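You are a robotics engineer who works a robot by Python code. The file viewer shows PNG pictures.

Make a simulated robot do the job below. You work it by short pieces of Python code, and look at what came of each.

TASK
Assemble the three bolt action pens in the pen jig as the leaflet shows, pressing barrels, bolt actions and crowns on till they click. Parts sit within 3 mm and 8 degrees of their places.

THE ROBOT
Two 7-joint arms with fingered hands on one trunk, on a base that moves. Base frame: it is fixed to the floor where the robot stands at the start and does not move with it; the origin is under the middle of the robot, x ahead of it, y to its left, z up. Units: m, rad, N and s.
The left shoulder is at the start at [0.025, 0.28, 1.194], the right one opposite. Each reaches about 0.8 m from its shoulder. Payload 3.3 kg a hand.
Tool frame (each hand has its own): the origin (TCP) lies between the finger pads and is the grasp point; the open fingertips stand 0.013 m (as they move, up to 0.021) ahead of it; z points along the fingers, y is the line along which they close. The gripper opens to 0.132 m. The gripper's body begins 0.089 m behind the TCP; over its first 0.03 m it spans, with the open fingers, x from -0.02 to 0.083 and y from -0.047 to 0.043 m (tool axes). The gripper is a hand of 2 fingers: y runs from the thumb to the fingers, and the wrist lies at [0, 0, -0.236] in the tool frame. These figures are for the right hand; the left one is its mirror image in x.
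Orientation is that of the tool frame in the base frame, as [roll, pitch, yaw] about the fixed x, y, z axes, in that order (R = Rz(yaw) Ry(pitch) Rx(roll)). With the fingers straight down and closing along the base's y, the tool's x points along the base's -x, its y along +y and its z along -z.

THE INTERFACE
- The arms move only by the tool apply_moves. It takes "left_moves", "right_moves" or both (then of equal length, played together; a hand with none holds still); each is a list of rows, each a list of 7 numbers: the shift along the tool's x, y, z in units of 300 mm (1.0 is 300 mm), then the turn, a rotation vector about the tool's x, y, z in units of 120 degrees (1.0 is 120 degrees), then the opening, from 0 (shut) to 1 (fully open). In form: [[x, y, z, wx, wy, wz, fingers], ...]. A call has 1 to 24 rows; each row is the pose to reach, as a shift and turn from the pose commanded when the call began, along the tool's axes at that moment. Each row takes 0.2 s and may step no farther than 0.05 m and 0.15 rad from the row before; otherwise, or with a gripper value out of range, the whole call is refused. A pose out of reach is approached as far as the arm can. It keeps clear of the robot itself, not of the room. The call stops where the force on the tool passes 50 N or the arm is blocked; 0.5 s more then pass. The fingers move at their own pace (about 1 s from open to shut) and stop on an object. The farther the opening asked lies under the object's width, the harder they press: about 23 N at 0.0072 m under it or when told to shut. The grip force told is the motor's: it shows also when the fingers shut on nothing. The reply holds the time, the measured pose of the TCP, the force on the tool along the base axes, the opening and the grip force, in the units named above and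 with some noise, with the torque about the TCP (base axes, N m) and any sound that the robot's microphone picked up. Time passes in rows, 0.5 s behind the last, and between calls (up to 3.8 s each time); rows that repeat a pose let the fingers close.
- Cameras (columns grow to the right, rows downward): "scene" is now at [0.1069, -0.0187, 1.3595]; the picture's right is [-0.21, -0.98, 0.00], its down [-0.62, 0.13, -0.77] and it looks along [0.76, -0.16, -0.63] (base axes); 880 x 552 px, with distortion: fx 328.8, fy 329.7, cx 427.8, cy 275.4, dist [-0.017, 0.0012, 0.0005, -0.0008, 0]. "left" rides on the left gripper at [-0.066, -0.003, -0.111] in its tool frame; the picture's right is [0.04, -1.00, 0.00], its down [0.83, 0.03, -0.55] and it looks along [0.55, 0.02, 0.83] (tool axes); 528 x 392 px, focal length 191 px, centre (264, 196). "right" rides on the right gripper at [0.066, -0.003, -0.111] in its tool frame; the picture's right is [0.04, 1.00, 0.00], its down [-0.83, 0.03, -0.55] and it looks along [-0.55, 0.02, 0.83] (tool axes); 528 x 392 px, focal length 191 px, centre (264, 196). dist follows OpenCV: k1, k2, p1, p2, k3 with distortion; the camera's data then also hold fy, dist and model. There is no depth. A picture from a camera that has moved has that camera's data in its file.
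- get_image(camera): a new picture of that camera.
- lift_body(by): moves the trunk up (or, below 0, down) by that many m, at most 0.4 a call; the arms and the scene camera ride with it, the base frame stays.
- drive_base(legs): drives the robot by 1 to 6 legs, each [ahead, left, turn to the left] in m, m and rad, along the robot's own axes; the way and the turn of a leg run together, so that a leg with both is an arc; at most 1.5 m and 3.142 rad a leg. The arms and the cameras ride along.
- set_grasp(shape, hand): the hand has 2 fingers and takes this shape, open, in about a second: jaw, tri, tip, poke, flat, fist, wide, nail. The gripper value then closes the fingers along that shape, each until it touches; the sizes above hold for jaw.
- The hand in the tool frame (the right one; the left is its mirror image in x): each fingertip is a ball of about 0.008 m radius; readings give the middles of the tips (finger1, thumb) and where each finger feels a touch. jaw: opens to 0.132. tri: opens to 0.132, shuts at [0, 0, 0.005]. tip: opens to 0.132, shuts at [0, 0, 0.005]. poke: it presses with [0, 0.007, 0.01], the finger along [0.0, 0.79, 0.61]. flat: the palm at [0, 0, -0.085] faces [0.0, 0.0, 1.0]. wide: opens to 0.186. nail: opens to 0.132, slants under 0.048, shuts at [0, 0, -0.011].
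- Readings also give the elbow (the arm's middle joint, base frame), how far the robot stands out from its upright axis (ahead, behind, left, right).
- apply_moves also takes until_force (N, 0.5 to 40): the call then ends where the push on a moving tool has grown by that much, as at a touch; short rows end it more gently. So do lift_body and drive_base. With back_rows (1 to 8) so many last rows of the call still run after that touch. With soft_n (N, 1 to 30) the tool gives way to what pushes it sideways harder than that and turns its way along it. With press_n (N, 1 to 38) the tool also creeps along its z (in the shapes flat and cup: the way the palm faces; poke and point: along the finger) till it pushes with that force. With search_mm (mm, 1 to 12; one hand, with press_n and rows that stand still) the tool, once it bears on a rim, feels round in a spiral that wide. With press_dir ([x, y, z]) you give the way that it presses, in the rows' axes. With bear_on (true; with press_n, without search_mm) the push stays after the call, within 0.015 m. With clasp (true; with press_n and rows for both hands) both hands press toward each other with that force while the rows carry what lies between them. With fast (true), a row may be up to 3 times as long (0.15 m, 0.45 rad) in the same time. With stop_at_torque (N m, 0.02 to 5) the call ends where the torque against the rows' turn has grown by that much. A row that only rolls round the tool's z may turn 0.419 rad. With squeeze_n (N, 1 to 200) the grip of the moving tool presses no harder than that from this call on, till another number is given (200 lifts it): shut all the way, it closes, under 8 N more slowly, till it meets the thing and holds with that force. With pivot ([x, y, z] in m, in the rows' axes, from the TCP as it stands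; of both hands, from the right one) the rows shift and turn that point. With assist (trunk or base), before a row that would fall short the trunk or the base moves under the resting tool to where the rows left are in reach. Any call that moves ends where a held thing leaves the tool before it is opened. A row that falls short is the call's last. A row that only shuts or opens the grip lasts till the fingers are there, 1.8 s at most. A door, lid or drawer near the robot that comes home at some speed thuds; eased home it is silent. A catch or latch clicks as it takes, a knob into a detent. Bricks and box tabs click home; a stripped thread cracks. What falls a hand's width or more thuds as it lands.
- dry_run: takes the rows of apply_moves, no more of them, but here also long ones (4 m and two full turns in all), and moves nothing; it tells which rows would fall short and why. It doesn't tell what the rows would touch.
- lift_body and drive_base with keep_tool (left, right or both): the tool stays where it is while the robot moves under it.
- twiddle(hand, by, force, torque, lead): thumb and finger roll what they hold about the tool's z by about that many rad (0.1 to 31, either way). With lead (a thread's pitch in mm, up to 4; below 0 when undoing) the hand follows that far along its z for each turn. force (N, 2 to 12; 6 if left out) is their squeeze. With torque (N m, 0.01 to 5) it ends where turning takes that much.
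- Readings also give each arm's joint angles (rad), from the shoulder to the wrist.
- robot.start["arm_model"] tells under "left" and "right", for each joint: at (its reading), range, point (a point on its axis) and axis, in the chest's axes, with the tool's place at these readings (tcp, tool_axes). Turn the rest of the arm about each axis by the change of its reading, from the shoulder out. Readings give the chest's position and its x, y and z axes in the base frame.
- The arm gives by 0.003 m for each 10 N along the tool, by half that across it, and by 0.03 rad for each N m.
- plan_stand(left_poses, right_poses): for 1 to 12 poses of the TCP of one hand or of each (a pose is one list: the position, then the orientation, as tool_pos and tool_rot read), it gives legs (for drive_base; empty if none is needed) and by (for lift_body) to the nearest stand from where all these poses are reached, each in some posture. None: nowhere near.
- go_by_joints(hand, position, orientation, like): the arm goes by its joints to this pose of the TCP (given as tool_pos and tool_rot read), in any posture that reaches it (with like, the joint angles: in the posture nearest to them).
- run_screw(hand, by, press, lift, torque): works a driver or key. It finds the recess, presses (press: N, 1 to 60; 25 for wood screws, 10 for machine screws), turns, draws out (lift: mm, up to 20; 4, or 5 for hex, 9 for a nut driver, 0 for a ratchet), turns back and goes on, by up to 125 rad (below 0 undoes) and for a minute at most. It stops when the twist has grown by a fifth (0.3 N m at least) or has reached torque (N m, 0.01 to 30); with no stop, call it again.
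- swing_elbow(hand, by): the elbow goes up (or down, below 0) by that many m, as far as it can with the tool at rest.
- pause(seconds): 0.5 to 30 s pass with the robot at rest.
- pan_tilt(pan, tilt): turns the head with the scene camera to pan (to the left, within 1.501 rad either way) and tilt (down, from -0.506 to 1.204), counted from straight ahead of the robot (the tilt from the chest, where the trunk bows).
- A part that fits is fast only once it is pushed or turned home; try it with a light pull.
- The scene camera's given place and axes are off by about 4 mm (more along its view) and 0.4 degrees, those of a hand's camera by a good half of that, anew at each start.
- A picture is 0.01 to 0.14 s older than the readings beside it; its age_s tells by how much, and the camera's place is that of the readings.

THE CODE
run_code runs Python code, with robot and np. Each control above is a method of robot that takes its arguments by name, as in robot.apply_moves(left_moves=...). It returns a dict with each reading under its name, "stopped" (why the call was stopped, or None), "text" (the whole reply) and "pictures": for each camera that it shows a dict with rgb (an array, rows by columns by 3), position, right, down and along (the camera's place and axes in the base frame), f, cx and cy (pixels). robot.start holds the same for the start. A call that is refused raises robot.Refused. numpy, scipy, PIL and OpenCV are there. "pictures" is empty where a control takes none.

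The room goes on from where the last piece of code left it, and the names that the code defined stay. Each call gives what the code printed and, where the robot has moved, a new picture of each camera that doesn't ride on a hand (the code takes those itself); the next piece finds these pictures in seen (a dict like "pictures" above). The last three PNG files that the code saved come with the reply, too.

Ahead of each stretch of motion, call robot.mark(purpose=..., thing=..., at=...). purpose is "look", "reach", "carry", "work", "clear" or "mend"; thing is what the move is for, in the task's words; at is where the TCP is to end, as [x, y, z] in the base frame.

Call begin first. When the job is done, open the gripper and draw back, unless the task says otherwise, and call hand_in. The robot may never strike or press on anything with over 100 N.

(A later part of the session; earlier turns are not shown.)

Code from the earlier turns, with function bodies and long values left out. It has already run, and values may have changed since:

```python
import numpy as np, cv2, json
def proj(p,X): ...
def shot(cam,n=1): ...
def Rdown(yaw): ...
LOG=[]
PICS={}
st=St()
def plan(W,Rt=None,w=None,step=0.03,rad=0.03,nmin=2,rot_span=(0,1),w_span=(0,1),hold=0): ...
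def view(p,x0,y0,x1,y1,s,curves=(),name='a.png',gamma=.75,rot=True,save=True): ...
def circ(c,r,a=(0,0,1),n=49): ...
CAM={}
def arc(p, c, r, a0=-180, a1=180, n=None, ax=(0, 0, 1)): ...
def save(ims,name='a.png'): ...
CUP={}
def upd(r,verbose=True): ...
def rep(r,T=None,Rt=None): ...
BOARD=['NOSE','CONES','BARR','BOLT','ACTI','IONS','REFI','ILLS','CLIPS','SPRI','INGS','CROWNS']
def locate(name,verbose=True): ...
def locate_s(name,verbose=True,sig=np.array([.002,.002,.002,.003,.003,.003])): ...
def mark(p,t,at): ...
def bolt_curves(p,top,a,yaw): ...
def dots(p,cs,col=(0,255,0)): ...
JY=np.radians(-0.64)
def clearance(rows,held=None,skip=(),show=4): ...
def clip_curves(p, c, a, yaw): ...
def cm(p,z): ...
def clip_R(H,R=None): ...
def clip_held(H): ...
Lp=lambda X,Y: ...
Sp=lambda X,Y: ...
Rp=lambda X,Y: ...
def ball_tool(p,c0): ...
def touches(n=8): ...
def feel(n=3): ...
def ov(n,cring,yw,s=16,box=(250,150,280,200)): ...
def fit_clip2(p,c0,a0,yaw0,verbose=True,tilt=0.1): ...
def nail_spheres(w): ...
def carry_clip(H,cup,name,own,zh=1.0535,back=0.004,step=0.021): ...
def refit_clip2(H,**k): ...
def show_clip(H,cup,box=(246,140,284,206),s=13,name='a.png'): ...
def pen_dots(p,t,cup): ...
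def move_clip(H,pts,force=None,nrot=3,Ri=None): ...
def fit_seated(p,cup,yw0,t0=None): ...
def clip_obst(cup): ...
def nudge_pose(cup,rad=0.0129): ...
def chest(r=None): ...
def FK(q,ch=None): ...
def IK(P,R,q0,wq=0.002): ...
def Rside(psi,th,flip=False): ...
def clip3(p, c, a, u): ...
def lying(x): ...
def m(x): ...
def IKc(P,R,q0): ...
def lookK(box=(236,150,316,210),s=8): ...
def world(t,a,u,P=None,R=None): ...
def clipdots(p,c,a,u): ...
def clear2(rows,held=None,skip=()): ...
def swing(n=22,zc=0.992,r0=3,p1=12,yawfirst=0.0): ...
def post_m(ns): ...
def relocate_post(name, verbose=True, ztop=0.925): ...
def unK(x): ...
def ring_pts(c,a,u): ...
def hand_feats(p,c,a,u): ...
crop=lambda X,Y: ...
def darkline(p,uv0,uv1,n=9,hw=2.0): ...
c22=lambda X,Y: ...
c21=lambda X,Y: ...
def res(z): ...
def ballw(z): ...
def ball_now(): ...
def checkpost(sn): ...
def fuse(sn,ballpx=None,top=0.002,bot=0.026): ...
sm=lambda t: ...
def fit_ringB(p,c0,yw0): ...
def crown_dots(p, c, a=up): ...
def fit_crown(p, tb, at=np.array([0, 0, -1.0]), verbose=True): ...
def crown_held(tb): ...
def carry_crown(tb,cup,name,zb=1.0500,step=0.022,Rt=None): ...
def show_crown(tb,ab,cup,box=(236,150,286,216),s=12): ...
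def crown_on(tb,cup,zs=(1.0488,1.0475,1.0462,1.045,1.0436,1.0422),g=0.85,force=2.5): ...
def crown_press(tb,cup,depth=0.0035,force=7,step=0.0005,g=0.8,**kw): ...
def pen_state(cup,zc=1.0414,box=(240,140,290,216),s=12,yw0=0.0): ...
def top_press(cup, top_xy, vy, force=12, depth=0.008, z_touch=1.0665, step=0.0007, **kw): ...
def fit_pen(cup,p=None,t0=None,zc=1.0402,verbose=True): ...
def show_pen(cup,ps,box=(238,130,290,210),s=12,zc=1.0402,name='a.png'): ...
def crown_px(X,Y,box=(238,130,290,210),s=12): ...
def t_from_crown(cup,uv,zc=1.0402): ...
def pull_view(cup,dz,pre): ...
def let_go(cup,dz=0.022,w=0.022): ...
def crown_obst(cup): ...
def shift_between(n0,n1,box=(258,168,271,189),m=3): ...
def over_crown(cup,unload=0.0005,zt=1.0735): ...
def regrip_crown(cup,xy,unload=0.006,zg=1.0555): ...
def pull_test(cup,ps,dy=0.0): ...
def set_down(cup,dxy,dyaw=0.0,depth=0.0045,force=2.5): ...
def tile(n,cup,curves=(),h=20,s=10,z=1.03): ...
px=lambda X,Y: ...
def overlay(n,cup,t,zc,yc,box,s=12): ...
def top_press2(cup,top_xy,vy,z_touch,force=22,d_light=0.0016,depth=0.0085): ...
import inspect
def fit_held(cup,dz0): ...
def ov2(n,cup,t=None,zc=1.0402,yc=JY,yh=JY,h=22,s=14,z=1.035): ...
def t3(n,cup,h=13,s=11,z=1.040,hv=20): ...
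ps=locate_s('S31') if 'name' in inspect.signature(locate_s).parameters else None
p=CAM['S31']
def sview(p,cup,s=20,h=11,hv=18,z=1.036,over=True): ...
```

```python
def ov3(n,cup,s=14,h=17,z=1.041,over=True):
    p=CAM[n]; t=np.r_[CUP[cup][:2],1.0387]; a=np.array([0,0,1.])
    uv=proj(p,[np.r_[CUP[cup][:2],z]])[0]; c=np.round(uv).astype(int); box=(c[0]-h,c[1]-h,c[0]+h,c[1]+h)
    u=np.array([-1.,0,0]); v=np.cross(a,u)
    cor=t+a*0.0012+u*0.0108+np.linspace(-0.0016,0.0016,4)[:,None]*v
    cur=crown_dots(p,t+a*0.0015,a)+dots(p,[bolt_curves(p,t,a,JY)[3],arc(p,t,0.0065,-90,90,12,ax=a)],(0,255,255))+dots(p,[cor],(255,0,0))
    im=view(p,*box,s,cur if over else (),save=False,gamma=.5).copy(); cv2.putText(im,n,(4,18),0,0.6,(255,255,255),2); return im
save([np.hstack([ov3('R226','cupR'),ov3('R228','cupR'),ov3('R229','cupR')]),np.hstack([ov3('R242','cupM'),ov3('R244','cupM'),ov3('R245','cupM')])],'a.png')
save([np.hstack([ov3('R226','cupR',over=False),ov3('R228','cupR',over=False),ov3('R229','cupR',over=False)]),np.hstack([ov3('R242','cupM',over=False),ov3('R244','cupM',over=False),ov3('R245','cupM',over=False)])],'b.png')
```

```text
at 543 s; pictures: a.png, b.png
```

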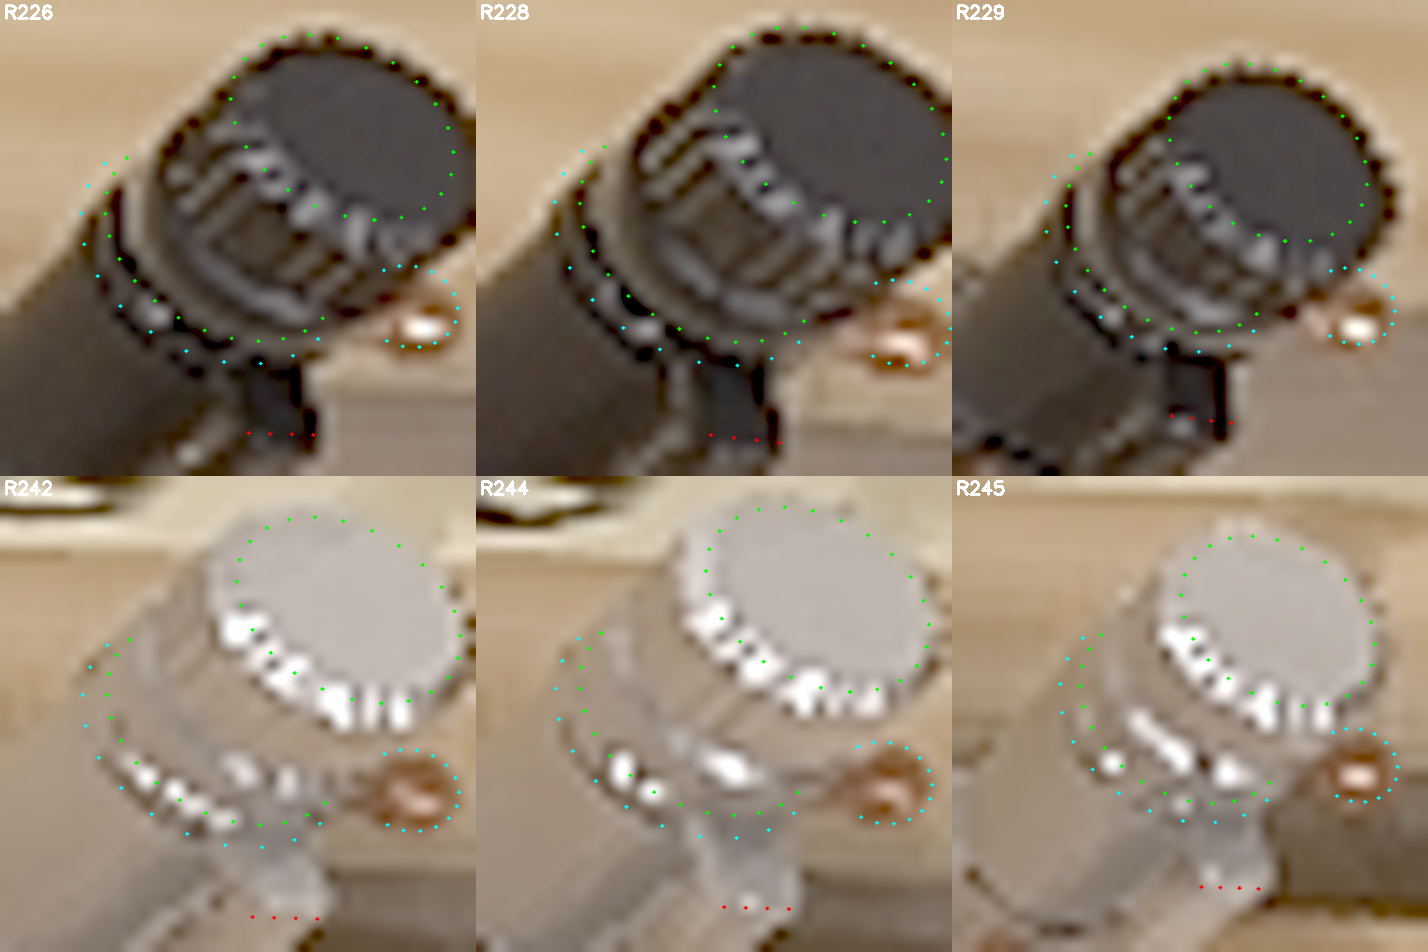

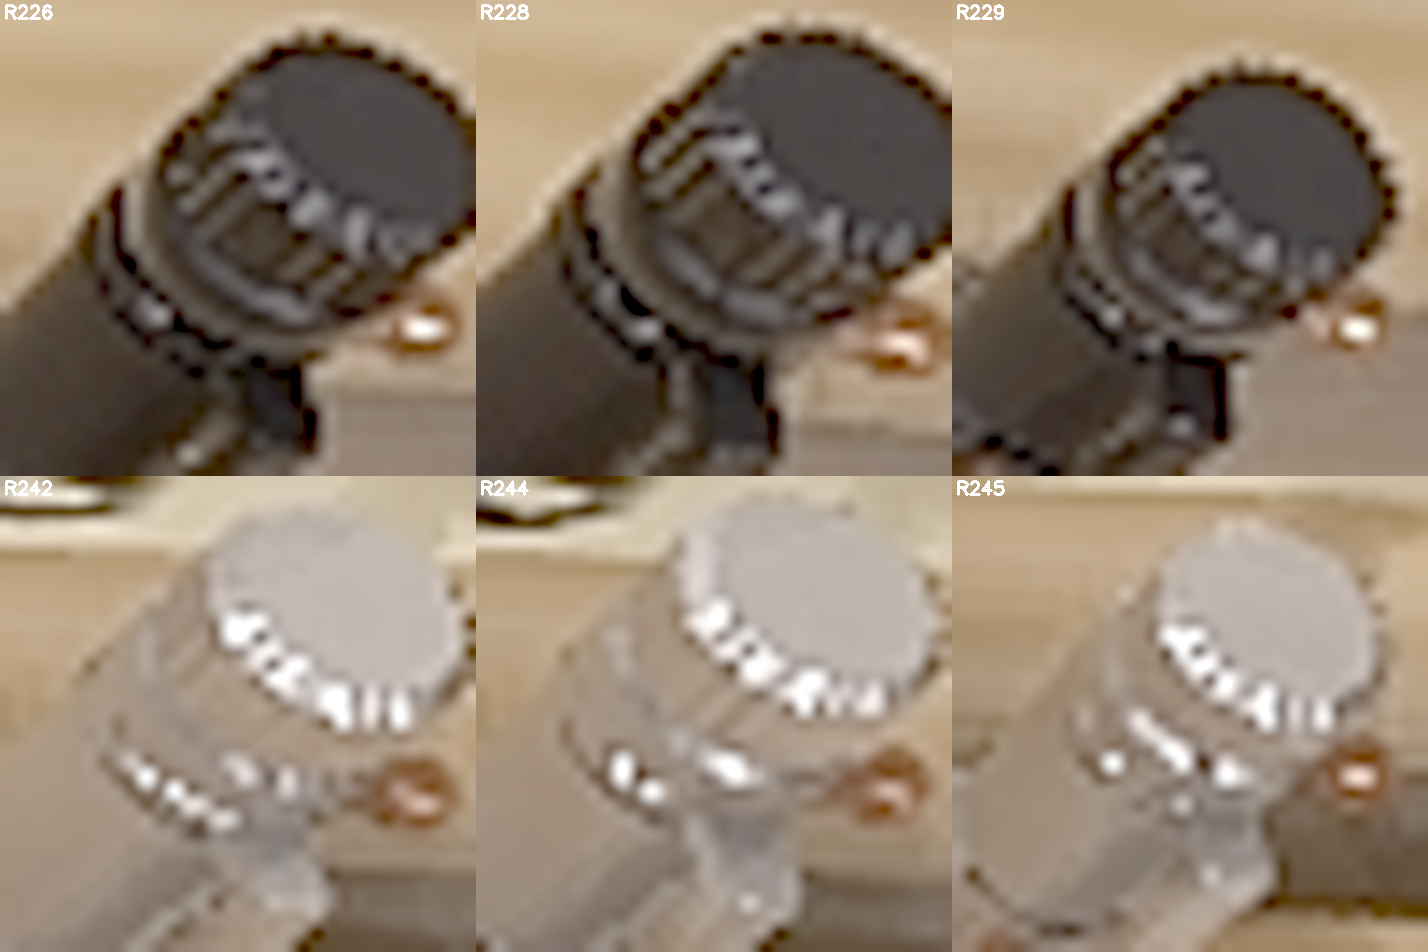

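```python
def front(n,cup,x_off=-0.006,zr=(0.94,1.0),yr=0.013,s=9000):
    # picture mapped on the upright plane just in front of the pen's axis
    p=CAM[n]; c=CUP[cup]; zs=np.arange(zr[1],zr[0],-1/s); ys=np.arange(yr,-yr,-1/s)
    Y,Z=np.meshgrid(ys,zs); X=np.stack([np.full(Y.size,c[0]+x_off),c[1]+Y.ravel(),Z.ravel()],1)
    uv=proj(p,X).astype(np.float32); im=cv2.remap(p['rgb'],uv[:,0].reshape(Y.shape),uv[:,1].reshape(Y.shape),cv2.INTER_CUBIC)
    im=(255*(im/255.)**.55).astype(np.uint8).copy()
    for z in np.arange(zr[0],zr[1],0.01):
        r_=int((zr[1]-z)*s); cv2.line(im,(0,r_),(25,r_),(0,255,0),1); cv2.putText(im,'%d'%round(z*1000),(0,r_-2),0,0.35,(0,255,0),1)
    cv2.putText(im,n,(60,16),0,0.5,(255,255,255),2); return im
print(CUP)
save(np.hstack([front(n,c,zr=(0.915,1.02)) for n,c in (('R243','cupL'),('R244','cupL'),('R227','cupM'),('R228','cupM'),('R214','cupR'),('R215','cupR'))]))
```

```text
{'cupL': array([ 0.7477, -0.0536,  0.9355,  0.0129]), 'cupM': array([ 0.7467, -0.1334,  0.9354,  0.0129]), 'cupR': array([ 0.7459, -0.2135,  0.9354,  0.0129])}
at 543 s; pictures: a.png
```

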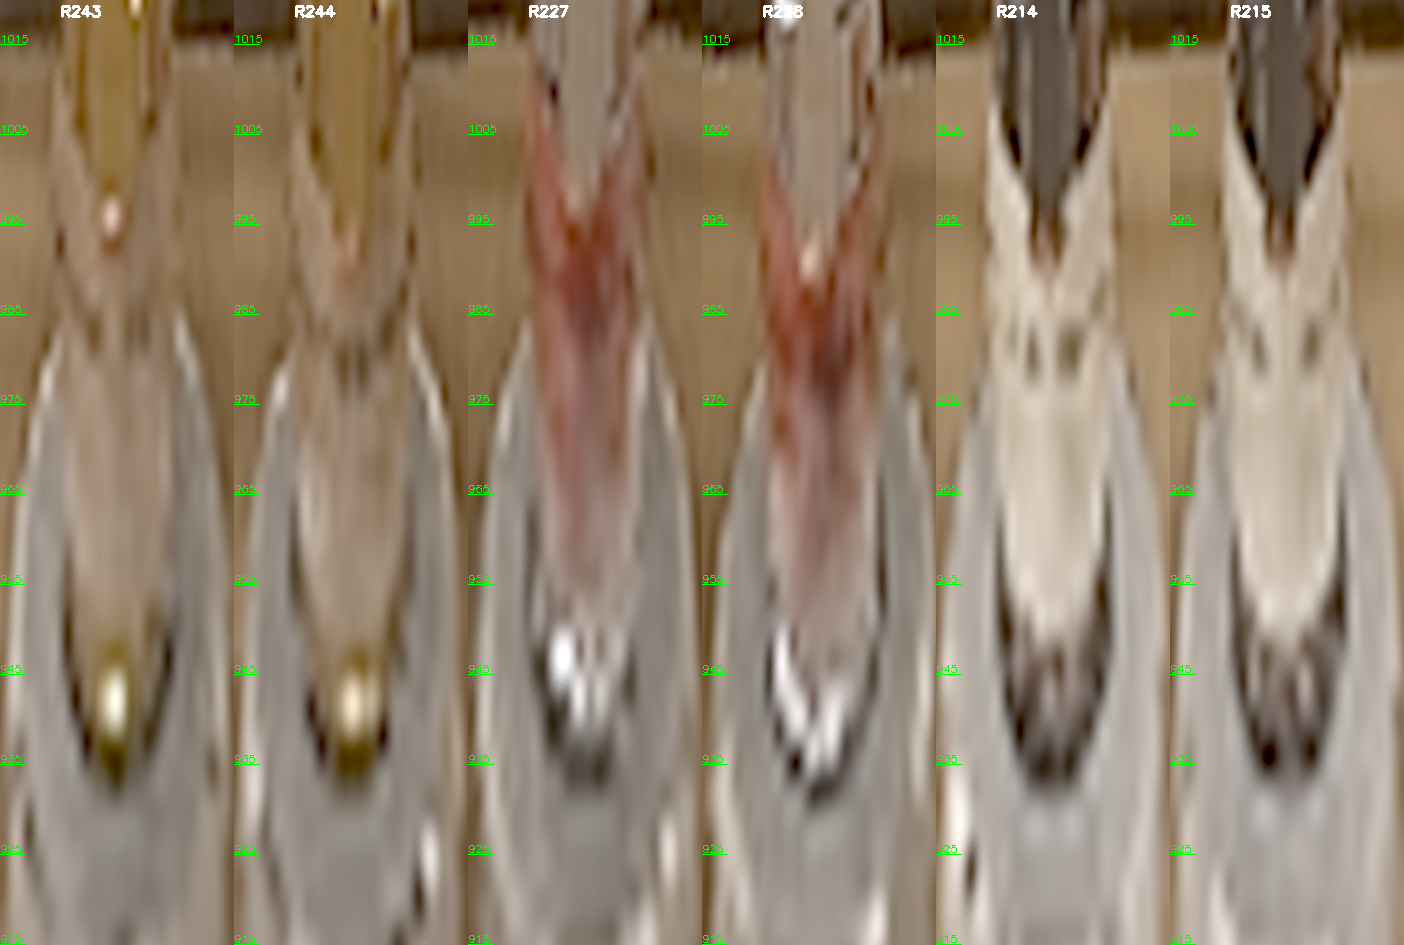

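```python
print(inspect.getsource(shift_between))
print([k for k in PICS if not k.startswith('R')])
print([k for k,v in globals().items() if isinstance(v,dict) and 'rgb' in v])
for n in ('R213','R214','R215','R216','R226','R227','R228','R229','R242','R243','R244','R245'):
    print(n,(CAM[n]['position']*1000).round(1))
save(np.hstack([front(n,c,zr=(0.915,1.02)) for n,c in (('R213','cupR'),('R214','cupR'),('R215','cupR'),('R216','cupR'),('R242','cupL'),('R243','cupL'))]))
```

```text
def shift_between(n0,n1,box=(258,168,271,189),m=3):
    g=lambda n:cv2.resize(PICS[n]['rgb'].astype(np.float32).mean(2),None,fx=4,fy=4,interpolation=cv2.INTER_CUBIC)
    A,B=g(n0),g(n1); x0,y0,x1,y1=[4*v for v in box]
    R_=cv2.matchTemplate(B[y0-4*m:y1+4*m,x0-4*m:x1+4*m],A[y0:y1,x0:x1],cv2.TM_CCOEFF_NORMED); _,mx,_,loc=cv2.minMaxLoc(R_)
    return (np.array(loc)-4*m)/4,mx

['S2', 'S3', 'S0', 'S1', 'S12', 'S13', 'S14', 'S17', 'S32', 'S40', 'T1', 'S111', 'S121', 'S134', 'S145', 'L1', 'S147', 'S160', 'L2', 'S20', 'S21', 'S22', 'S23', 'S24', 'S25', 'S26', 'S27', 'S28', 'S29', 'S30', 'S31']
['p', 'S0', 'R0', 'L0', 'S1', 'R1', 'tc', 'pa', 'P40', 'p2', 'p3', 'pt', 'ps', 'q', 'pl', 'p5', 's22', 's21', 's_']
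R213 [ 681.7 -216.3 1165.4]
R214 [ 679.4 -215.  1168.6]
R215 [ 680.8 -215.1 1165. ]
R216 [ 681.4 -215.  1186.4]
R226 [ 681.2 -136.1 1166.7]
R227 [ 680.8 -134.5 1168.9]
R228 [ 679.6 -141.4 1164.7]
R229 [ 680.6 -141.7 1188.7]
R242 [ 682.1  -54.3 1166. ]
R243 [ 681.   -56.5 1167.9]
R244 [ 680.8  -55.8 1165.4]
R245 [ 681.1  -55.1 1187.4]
at 543 s; pictures: a.png
```

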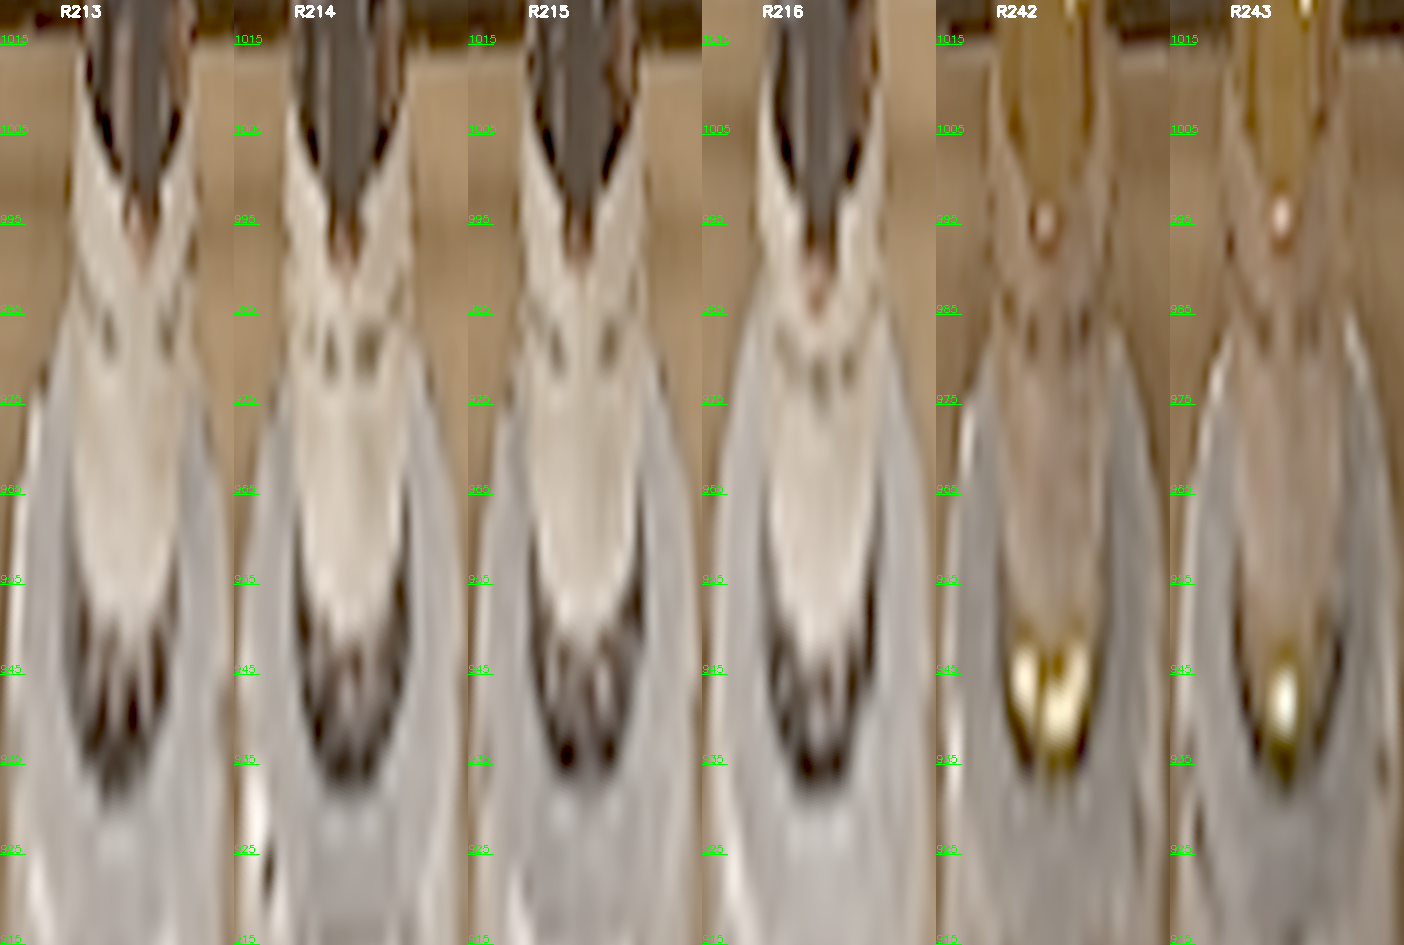

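```python
for c in ('cupL','cupM','cupR'): crown_obst(c)
W=[np.array([0.742,-0.054,1.115]),np.array([0.59,-0.125,1.17])]
rows,w1=plan(W,Rdown(JY),0.132,step=0.03,rad=0.03,w_span=(0.3,1),hold=0)
print(len(rows)); clearance(rows)
print(robot.dry_run(right_moves=rows)['text'][:600])
```

```text
10
clearance mm [('cupLcrown', np.float64(16.1), 0), ('cupL', np.float64(23.8), 0), ('cupLtop', np.float64(24.3), 0), ('cupLclip', np.float64(29.6), 0)]
every row is in reach
right fingertips at the last pose, as now bent (base frame): [[0.59, -0.108, 1.164], [0.59, -0.147, 1.164]]
at 543 s; pictures: scene
```

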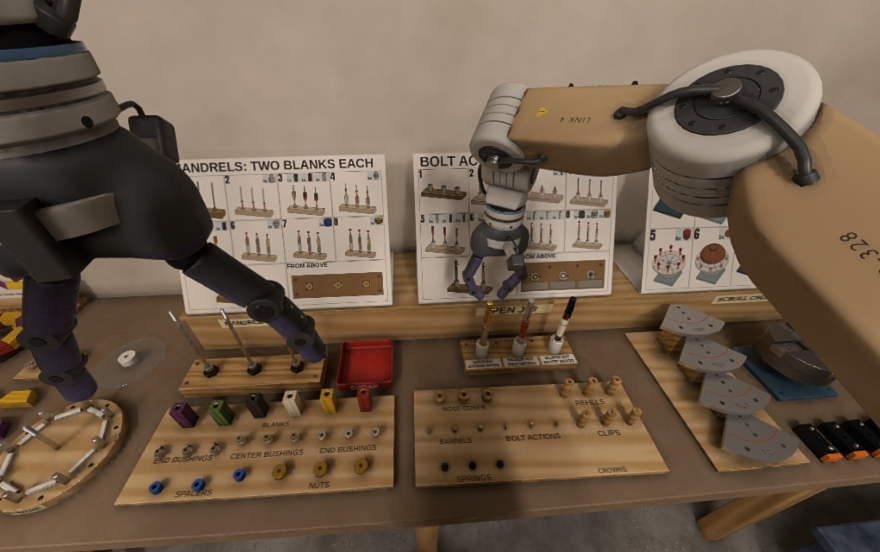

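```python
W=[np.array([0.735,-0.055,1.105]),np.array([0.60,-0.125,1.11])]
rows,w1=plan(W,Rdown(JY),0.132,step=0.03,rad=0.03,w_span=(0.35,1),hold=0)
cl=clearance(rows); assert cl>0.012
mark('clear','the three bolt action pens',W[-1])
r=robot.apply_moves(right_moves=rows); st.w=w1; upd(r); rep(r,W[-1],Rdown(JY))
p=st.p
save(view(p,170,150,360,290,7,save=False,gamma=.6),'a.png')
```

```text
clearance mm [('cupLcrown', np.float64(16.2), 0), ('cupL', np.float64(23.8), 0), ('cupLtop', np.float64(24.3), 0), ('cupLclip', np.float64(29.6), 0)]
R246 t=545.5 lm=27 P=[ 599.75 -125.52 1110.59] err=[-0.25 -0.52  0.59] rerr=[0.  0.9 2.4]
   read-vis=[-0.3 -2.3 -1.4] F=[0.6, -0.1, 0.2] w=0.1308 g=0.2 tips=[[0.0001, 0.075, 0.0044], [0.0005, -0.0754, 0.0039]]
at 546 s; pictures: scene, a.png
```

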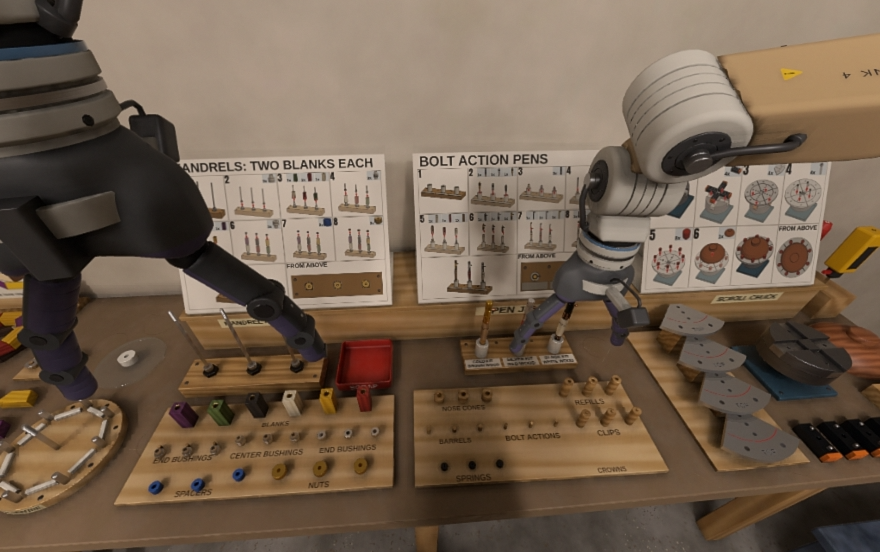

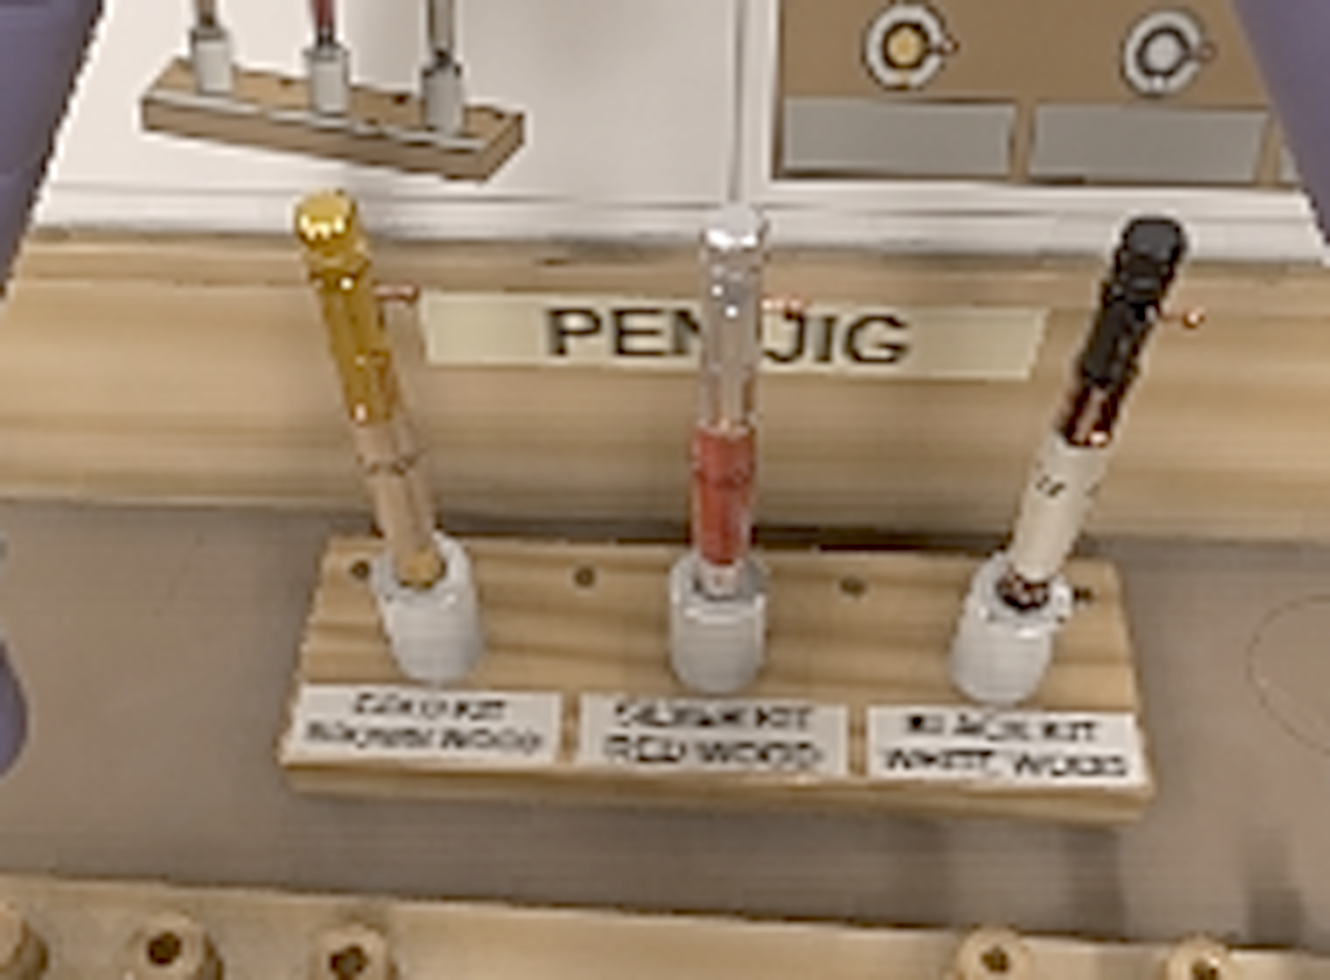

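```python
PICS['R247']=shot('right',16); p=locate('R247',verbose=True)
def fview(p,cup,s=12,h=18,over=True):
    t=np.r_[CUP[cup][:2],1.0387]; a=np.array([0,0,1.])
    uv=proj(p,[np.r_[CUP[cup][:2],0.99]])[0]; c=np.round(uv).astype(int); box=(c[0]-h,c[1]-32,c[0]+h,c[1]+42)
    d=clip_curves(p,t+a*0.0015,a,JY); cs=bolt_curves(p,t,a,JY)
    cur=crown_dots(p,t+a*0.0015,a)+dots(p,[cs[3],cs[1],circ(CUP[cup][:3],0.0129,a,25)],(0,255,255))+dots(p,[d['ball']],(255,0,0))
    return view(p,*box,s,cur if over else (),save=False,gamma=.55)
save(np.hstack([fview(p,c) for c in ('cupL','cupM','cupR')]),'a.png')
save(np.hstack([fview(p,c,over=False) for c in ('cupL','cupM','cupR')]),'b.png')
for c in ('cupL','cupM','cupR'): print(np.diff(proj(p,[np.r_[CUP[c][:2],1.0523],np.r_[CUP[c][:2],1.0533]]),axis=0))
```

```text
R247 landmarks 27 rms px 0.12 d [ 1.21 -0.36  0.14 -2.22 -0.31  0.93]
[[0.1584 0.6087]]
[[-0.0293  0.6089]]
[[-0.2242  0.6091]]
at 546 s; pictures: a.png, b.png
```

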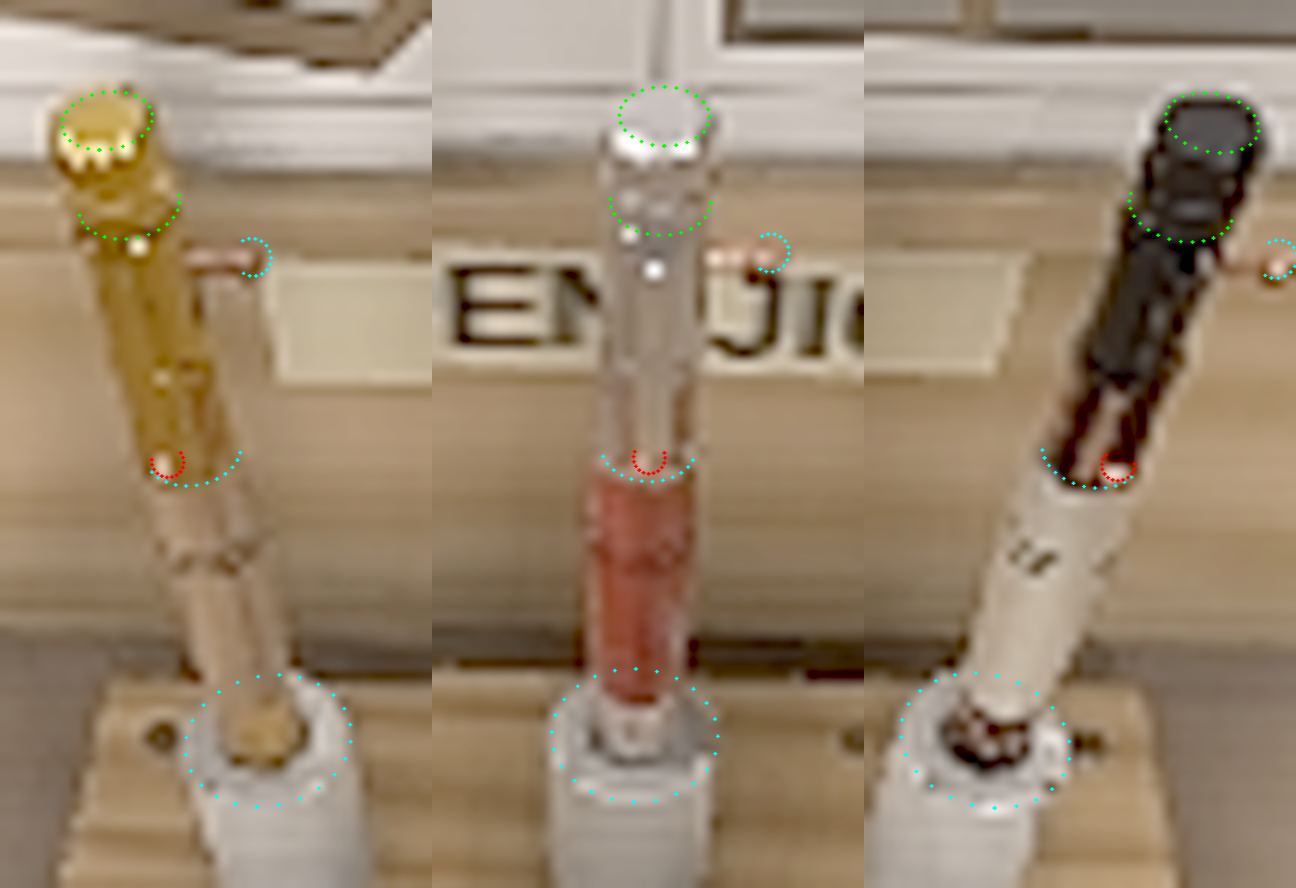

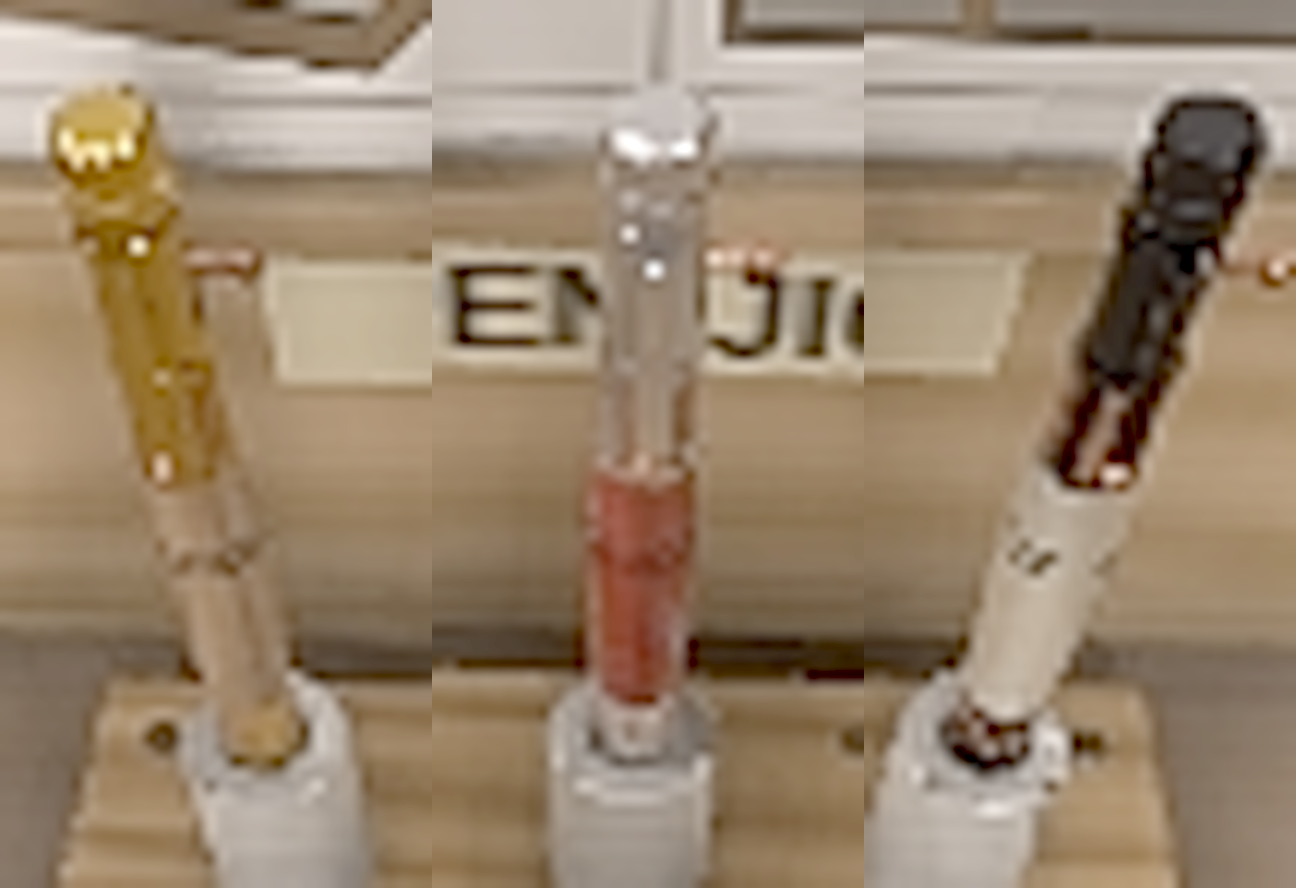

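```python
now=shot('scene',6)
for k in ('S0','S1','S2','S3','S12'): print(k,np.round(PICS[k]['position'],3),np.round(PICS[k]['along'],2))
print(now['position'])
save([np.ascontiguousarray(PICS['S3']['rgb'][130:552]),np.ascontiguousarray(now['rgb'][130:552])],'a.png')
save(view(st.p,0,0,528,392,2,save=False,gamma=.7),'b.png')
```

```text
S0 [ 0.107 -0.019  1.36 ] [ 0.76 -0.16 -0.63]
S1 [0.322 0.095 1.359] [ 0.77 -0.06 -0.63]
S2 [0.315 0.094 1.48 ] [ 0.77 -0.06 -0.63]
S3 [0.316 0.094 1.479] [ 0.77 -0.06 -0.63]
S12 [0.316 0.095 1.481] [ 0.77 -0.06 -0.63]
[0.3155 0.0933 1.4761]
at 546 s; pictures: a.png, b.png
```

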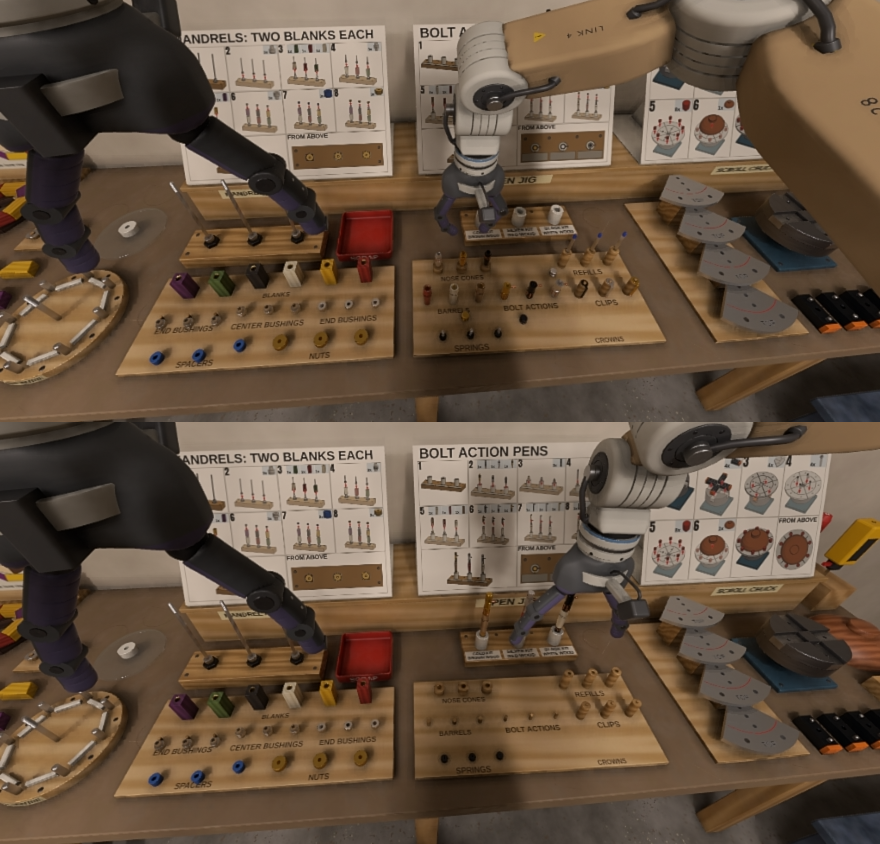

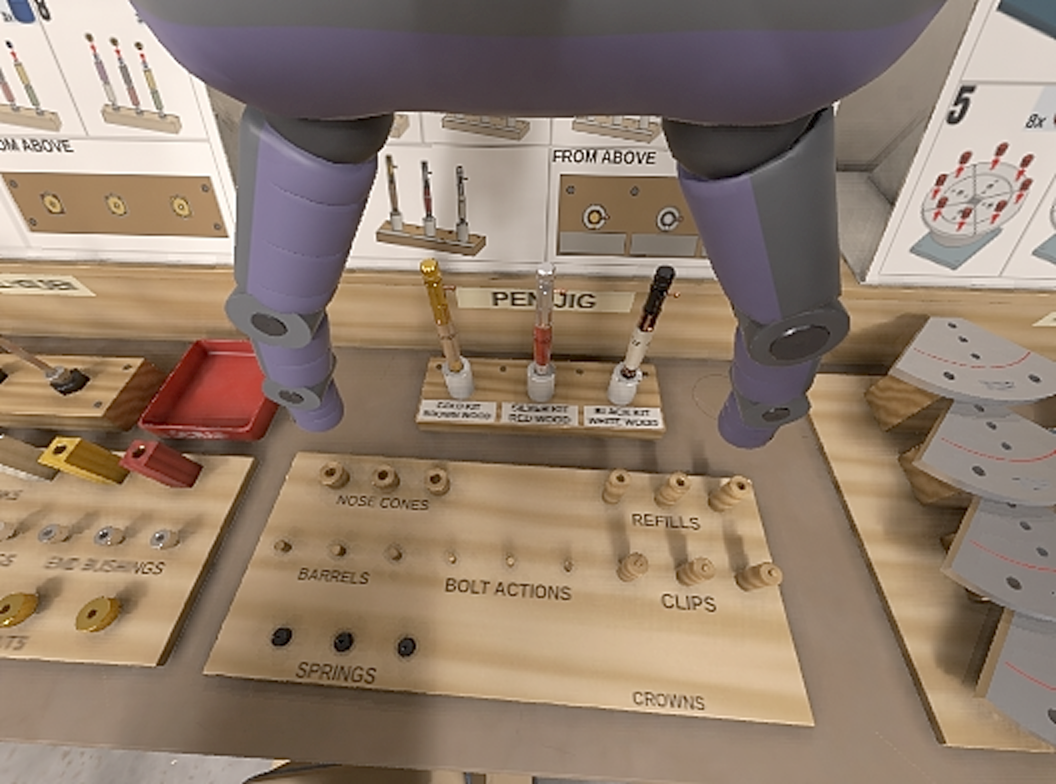

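Request:
hand_in()

```text
Handed in.
```

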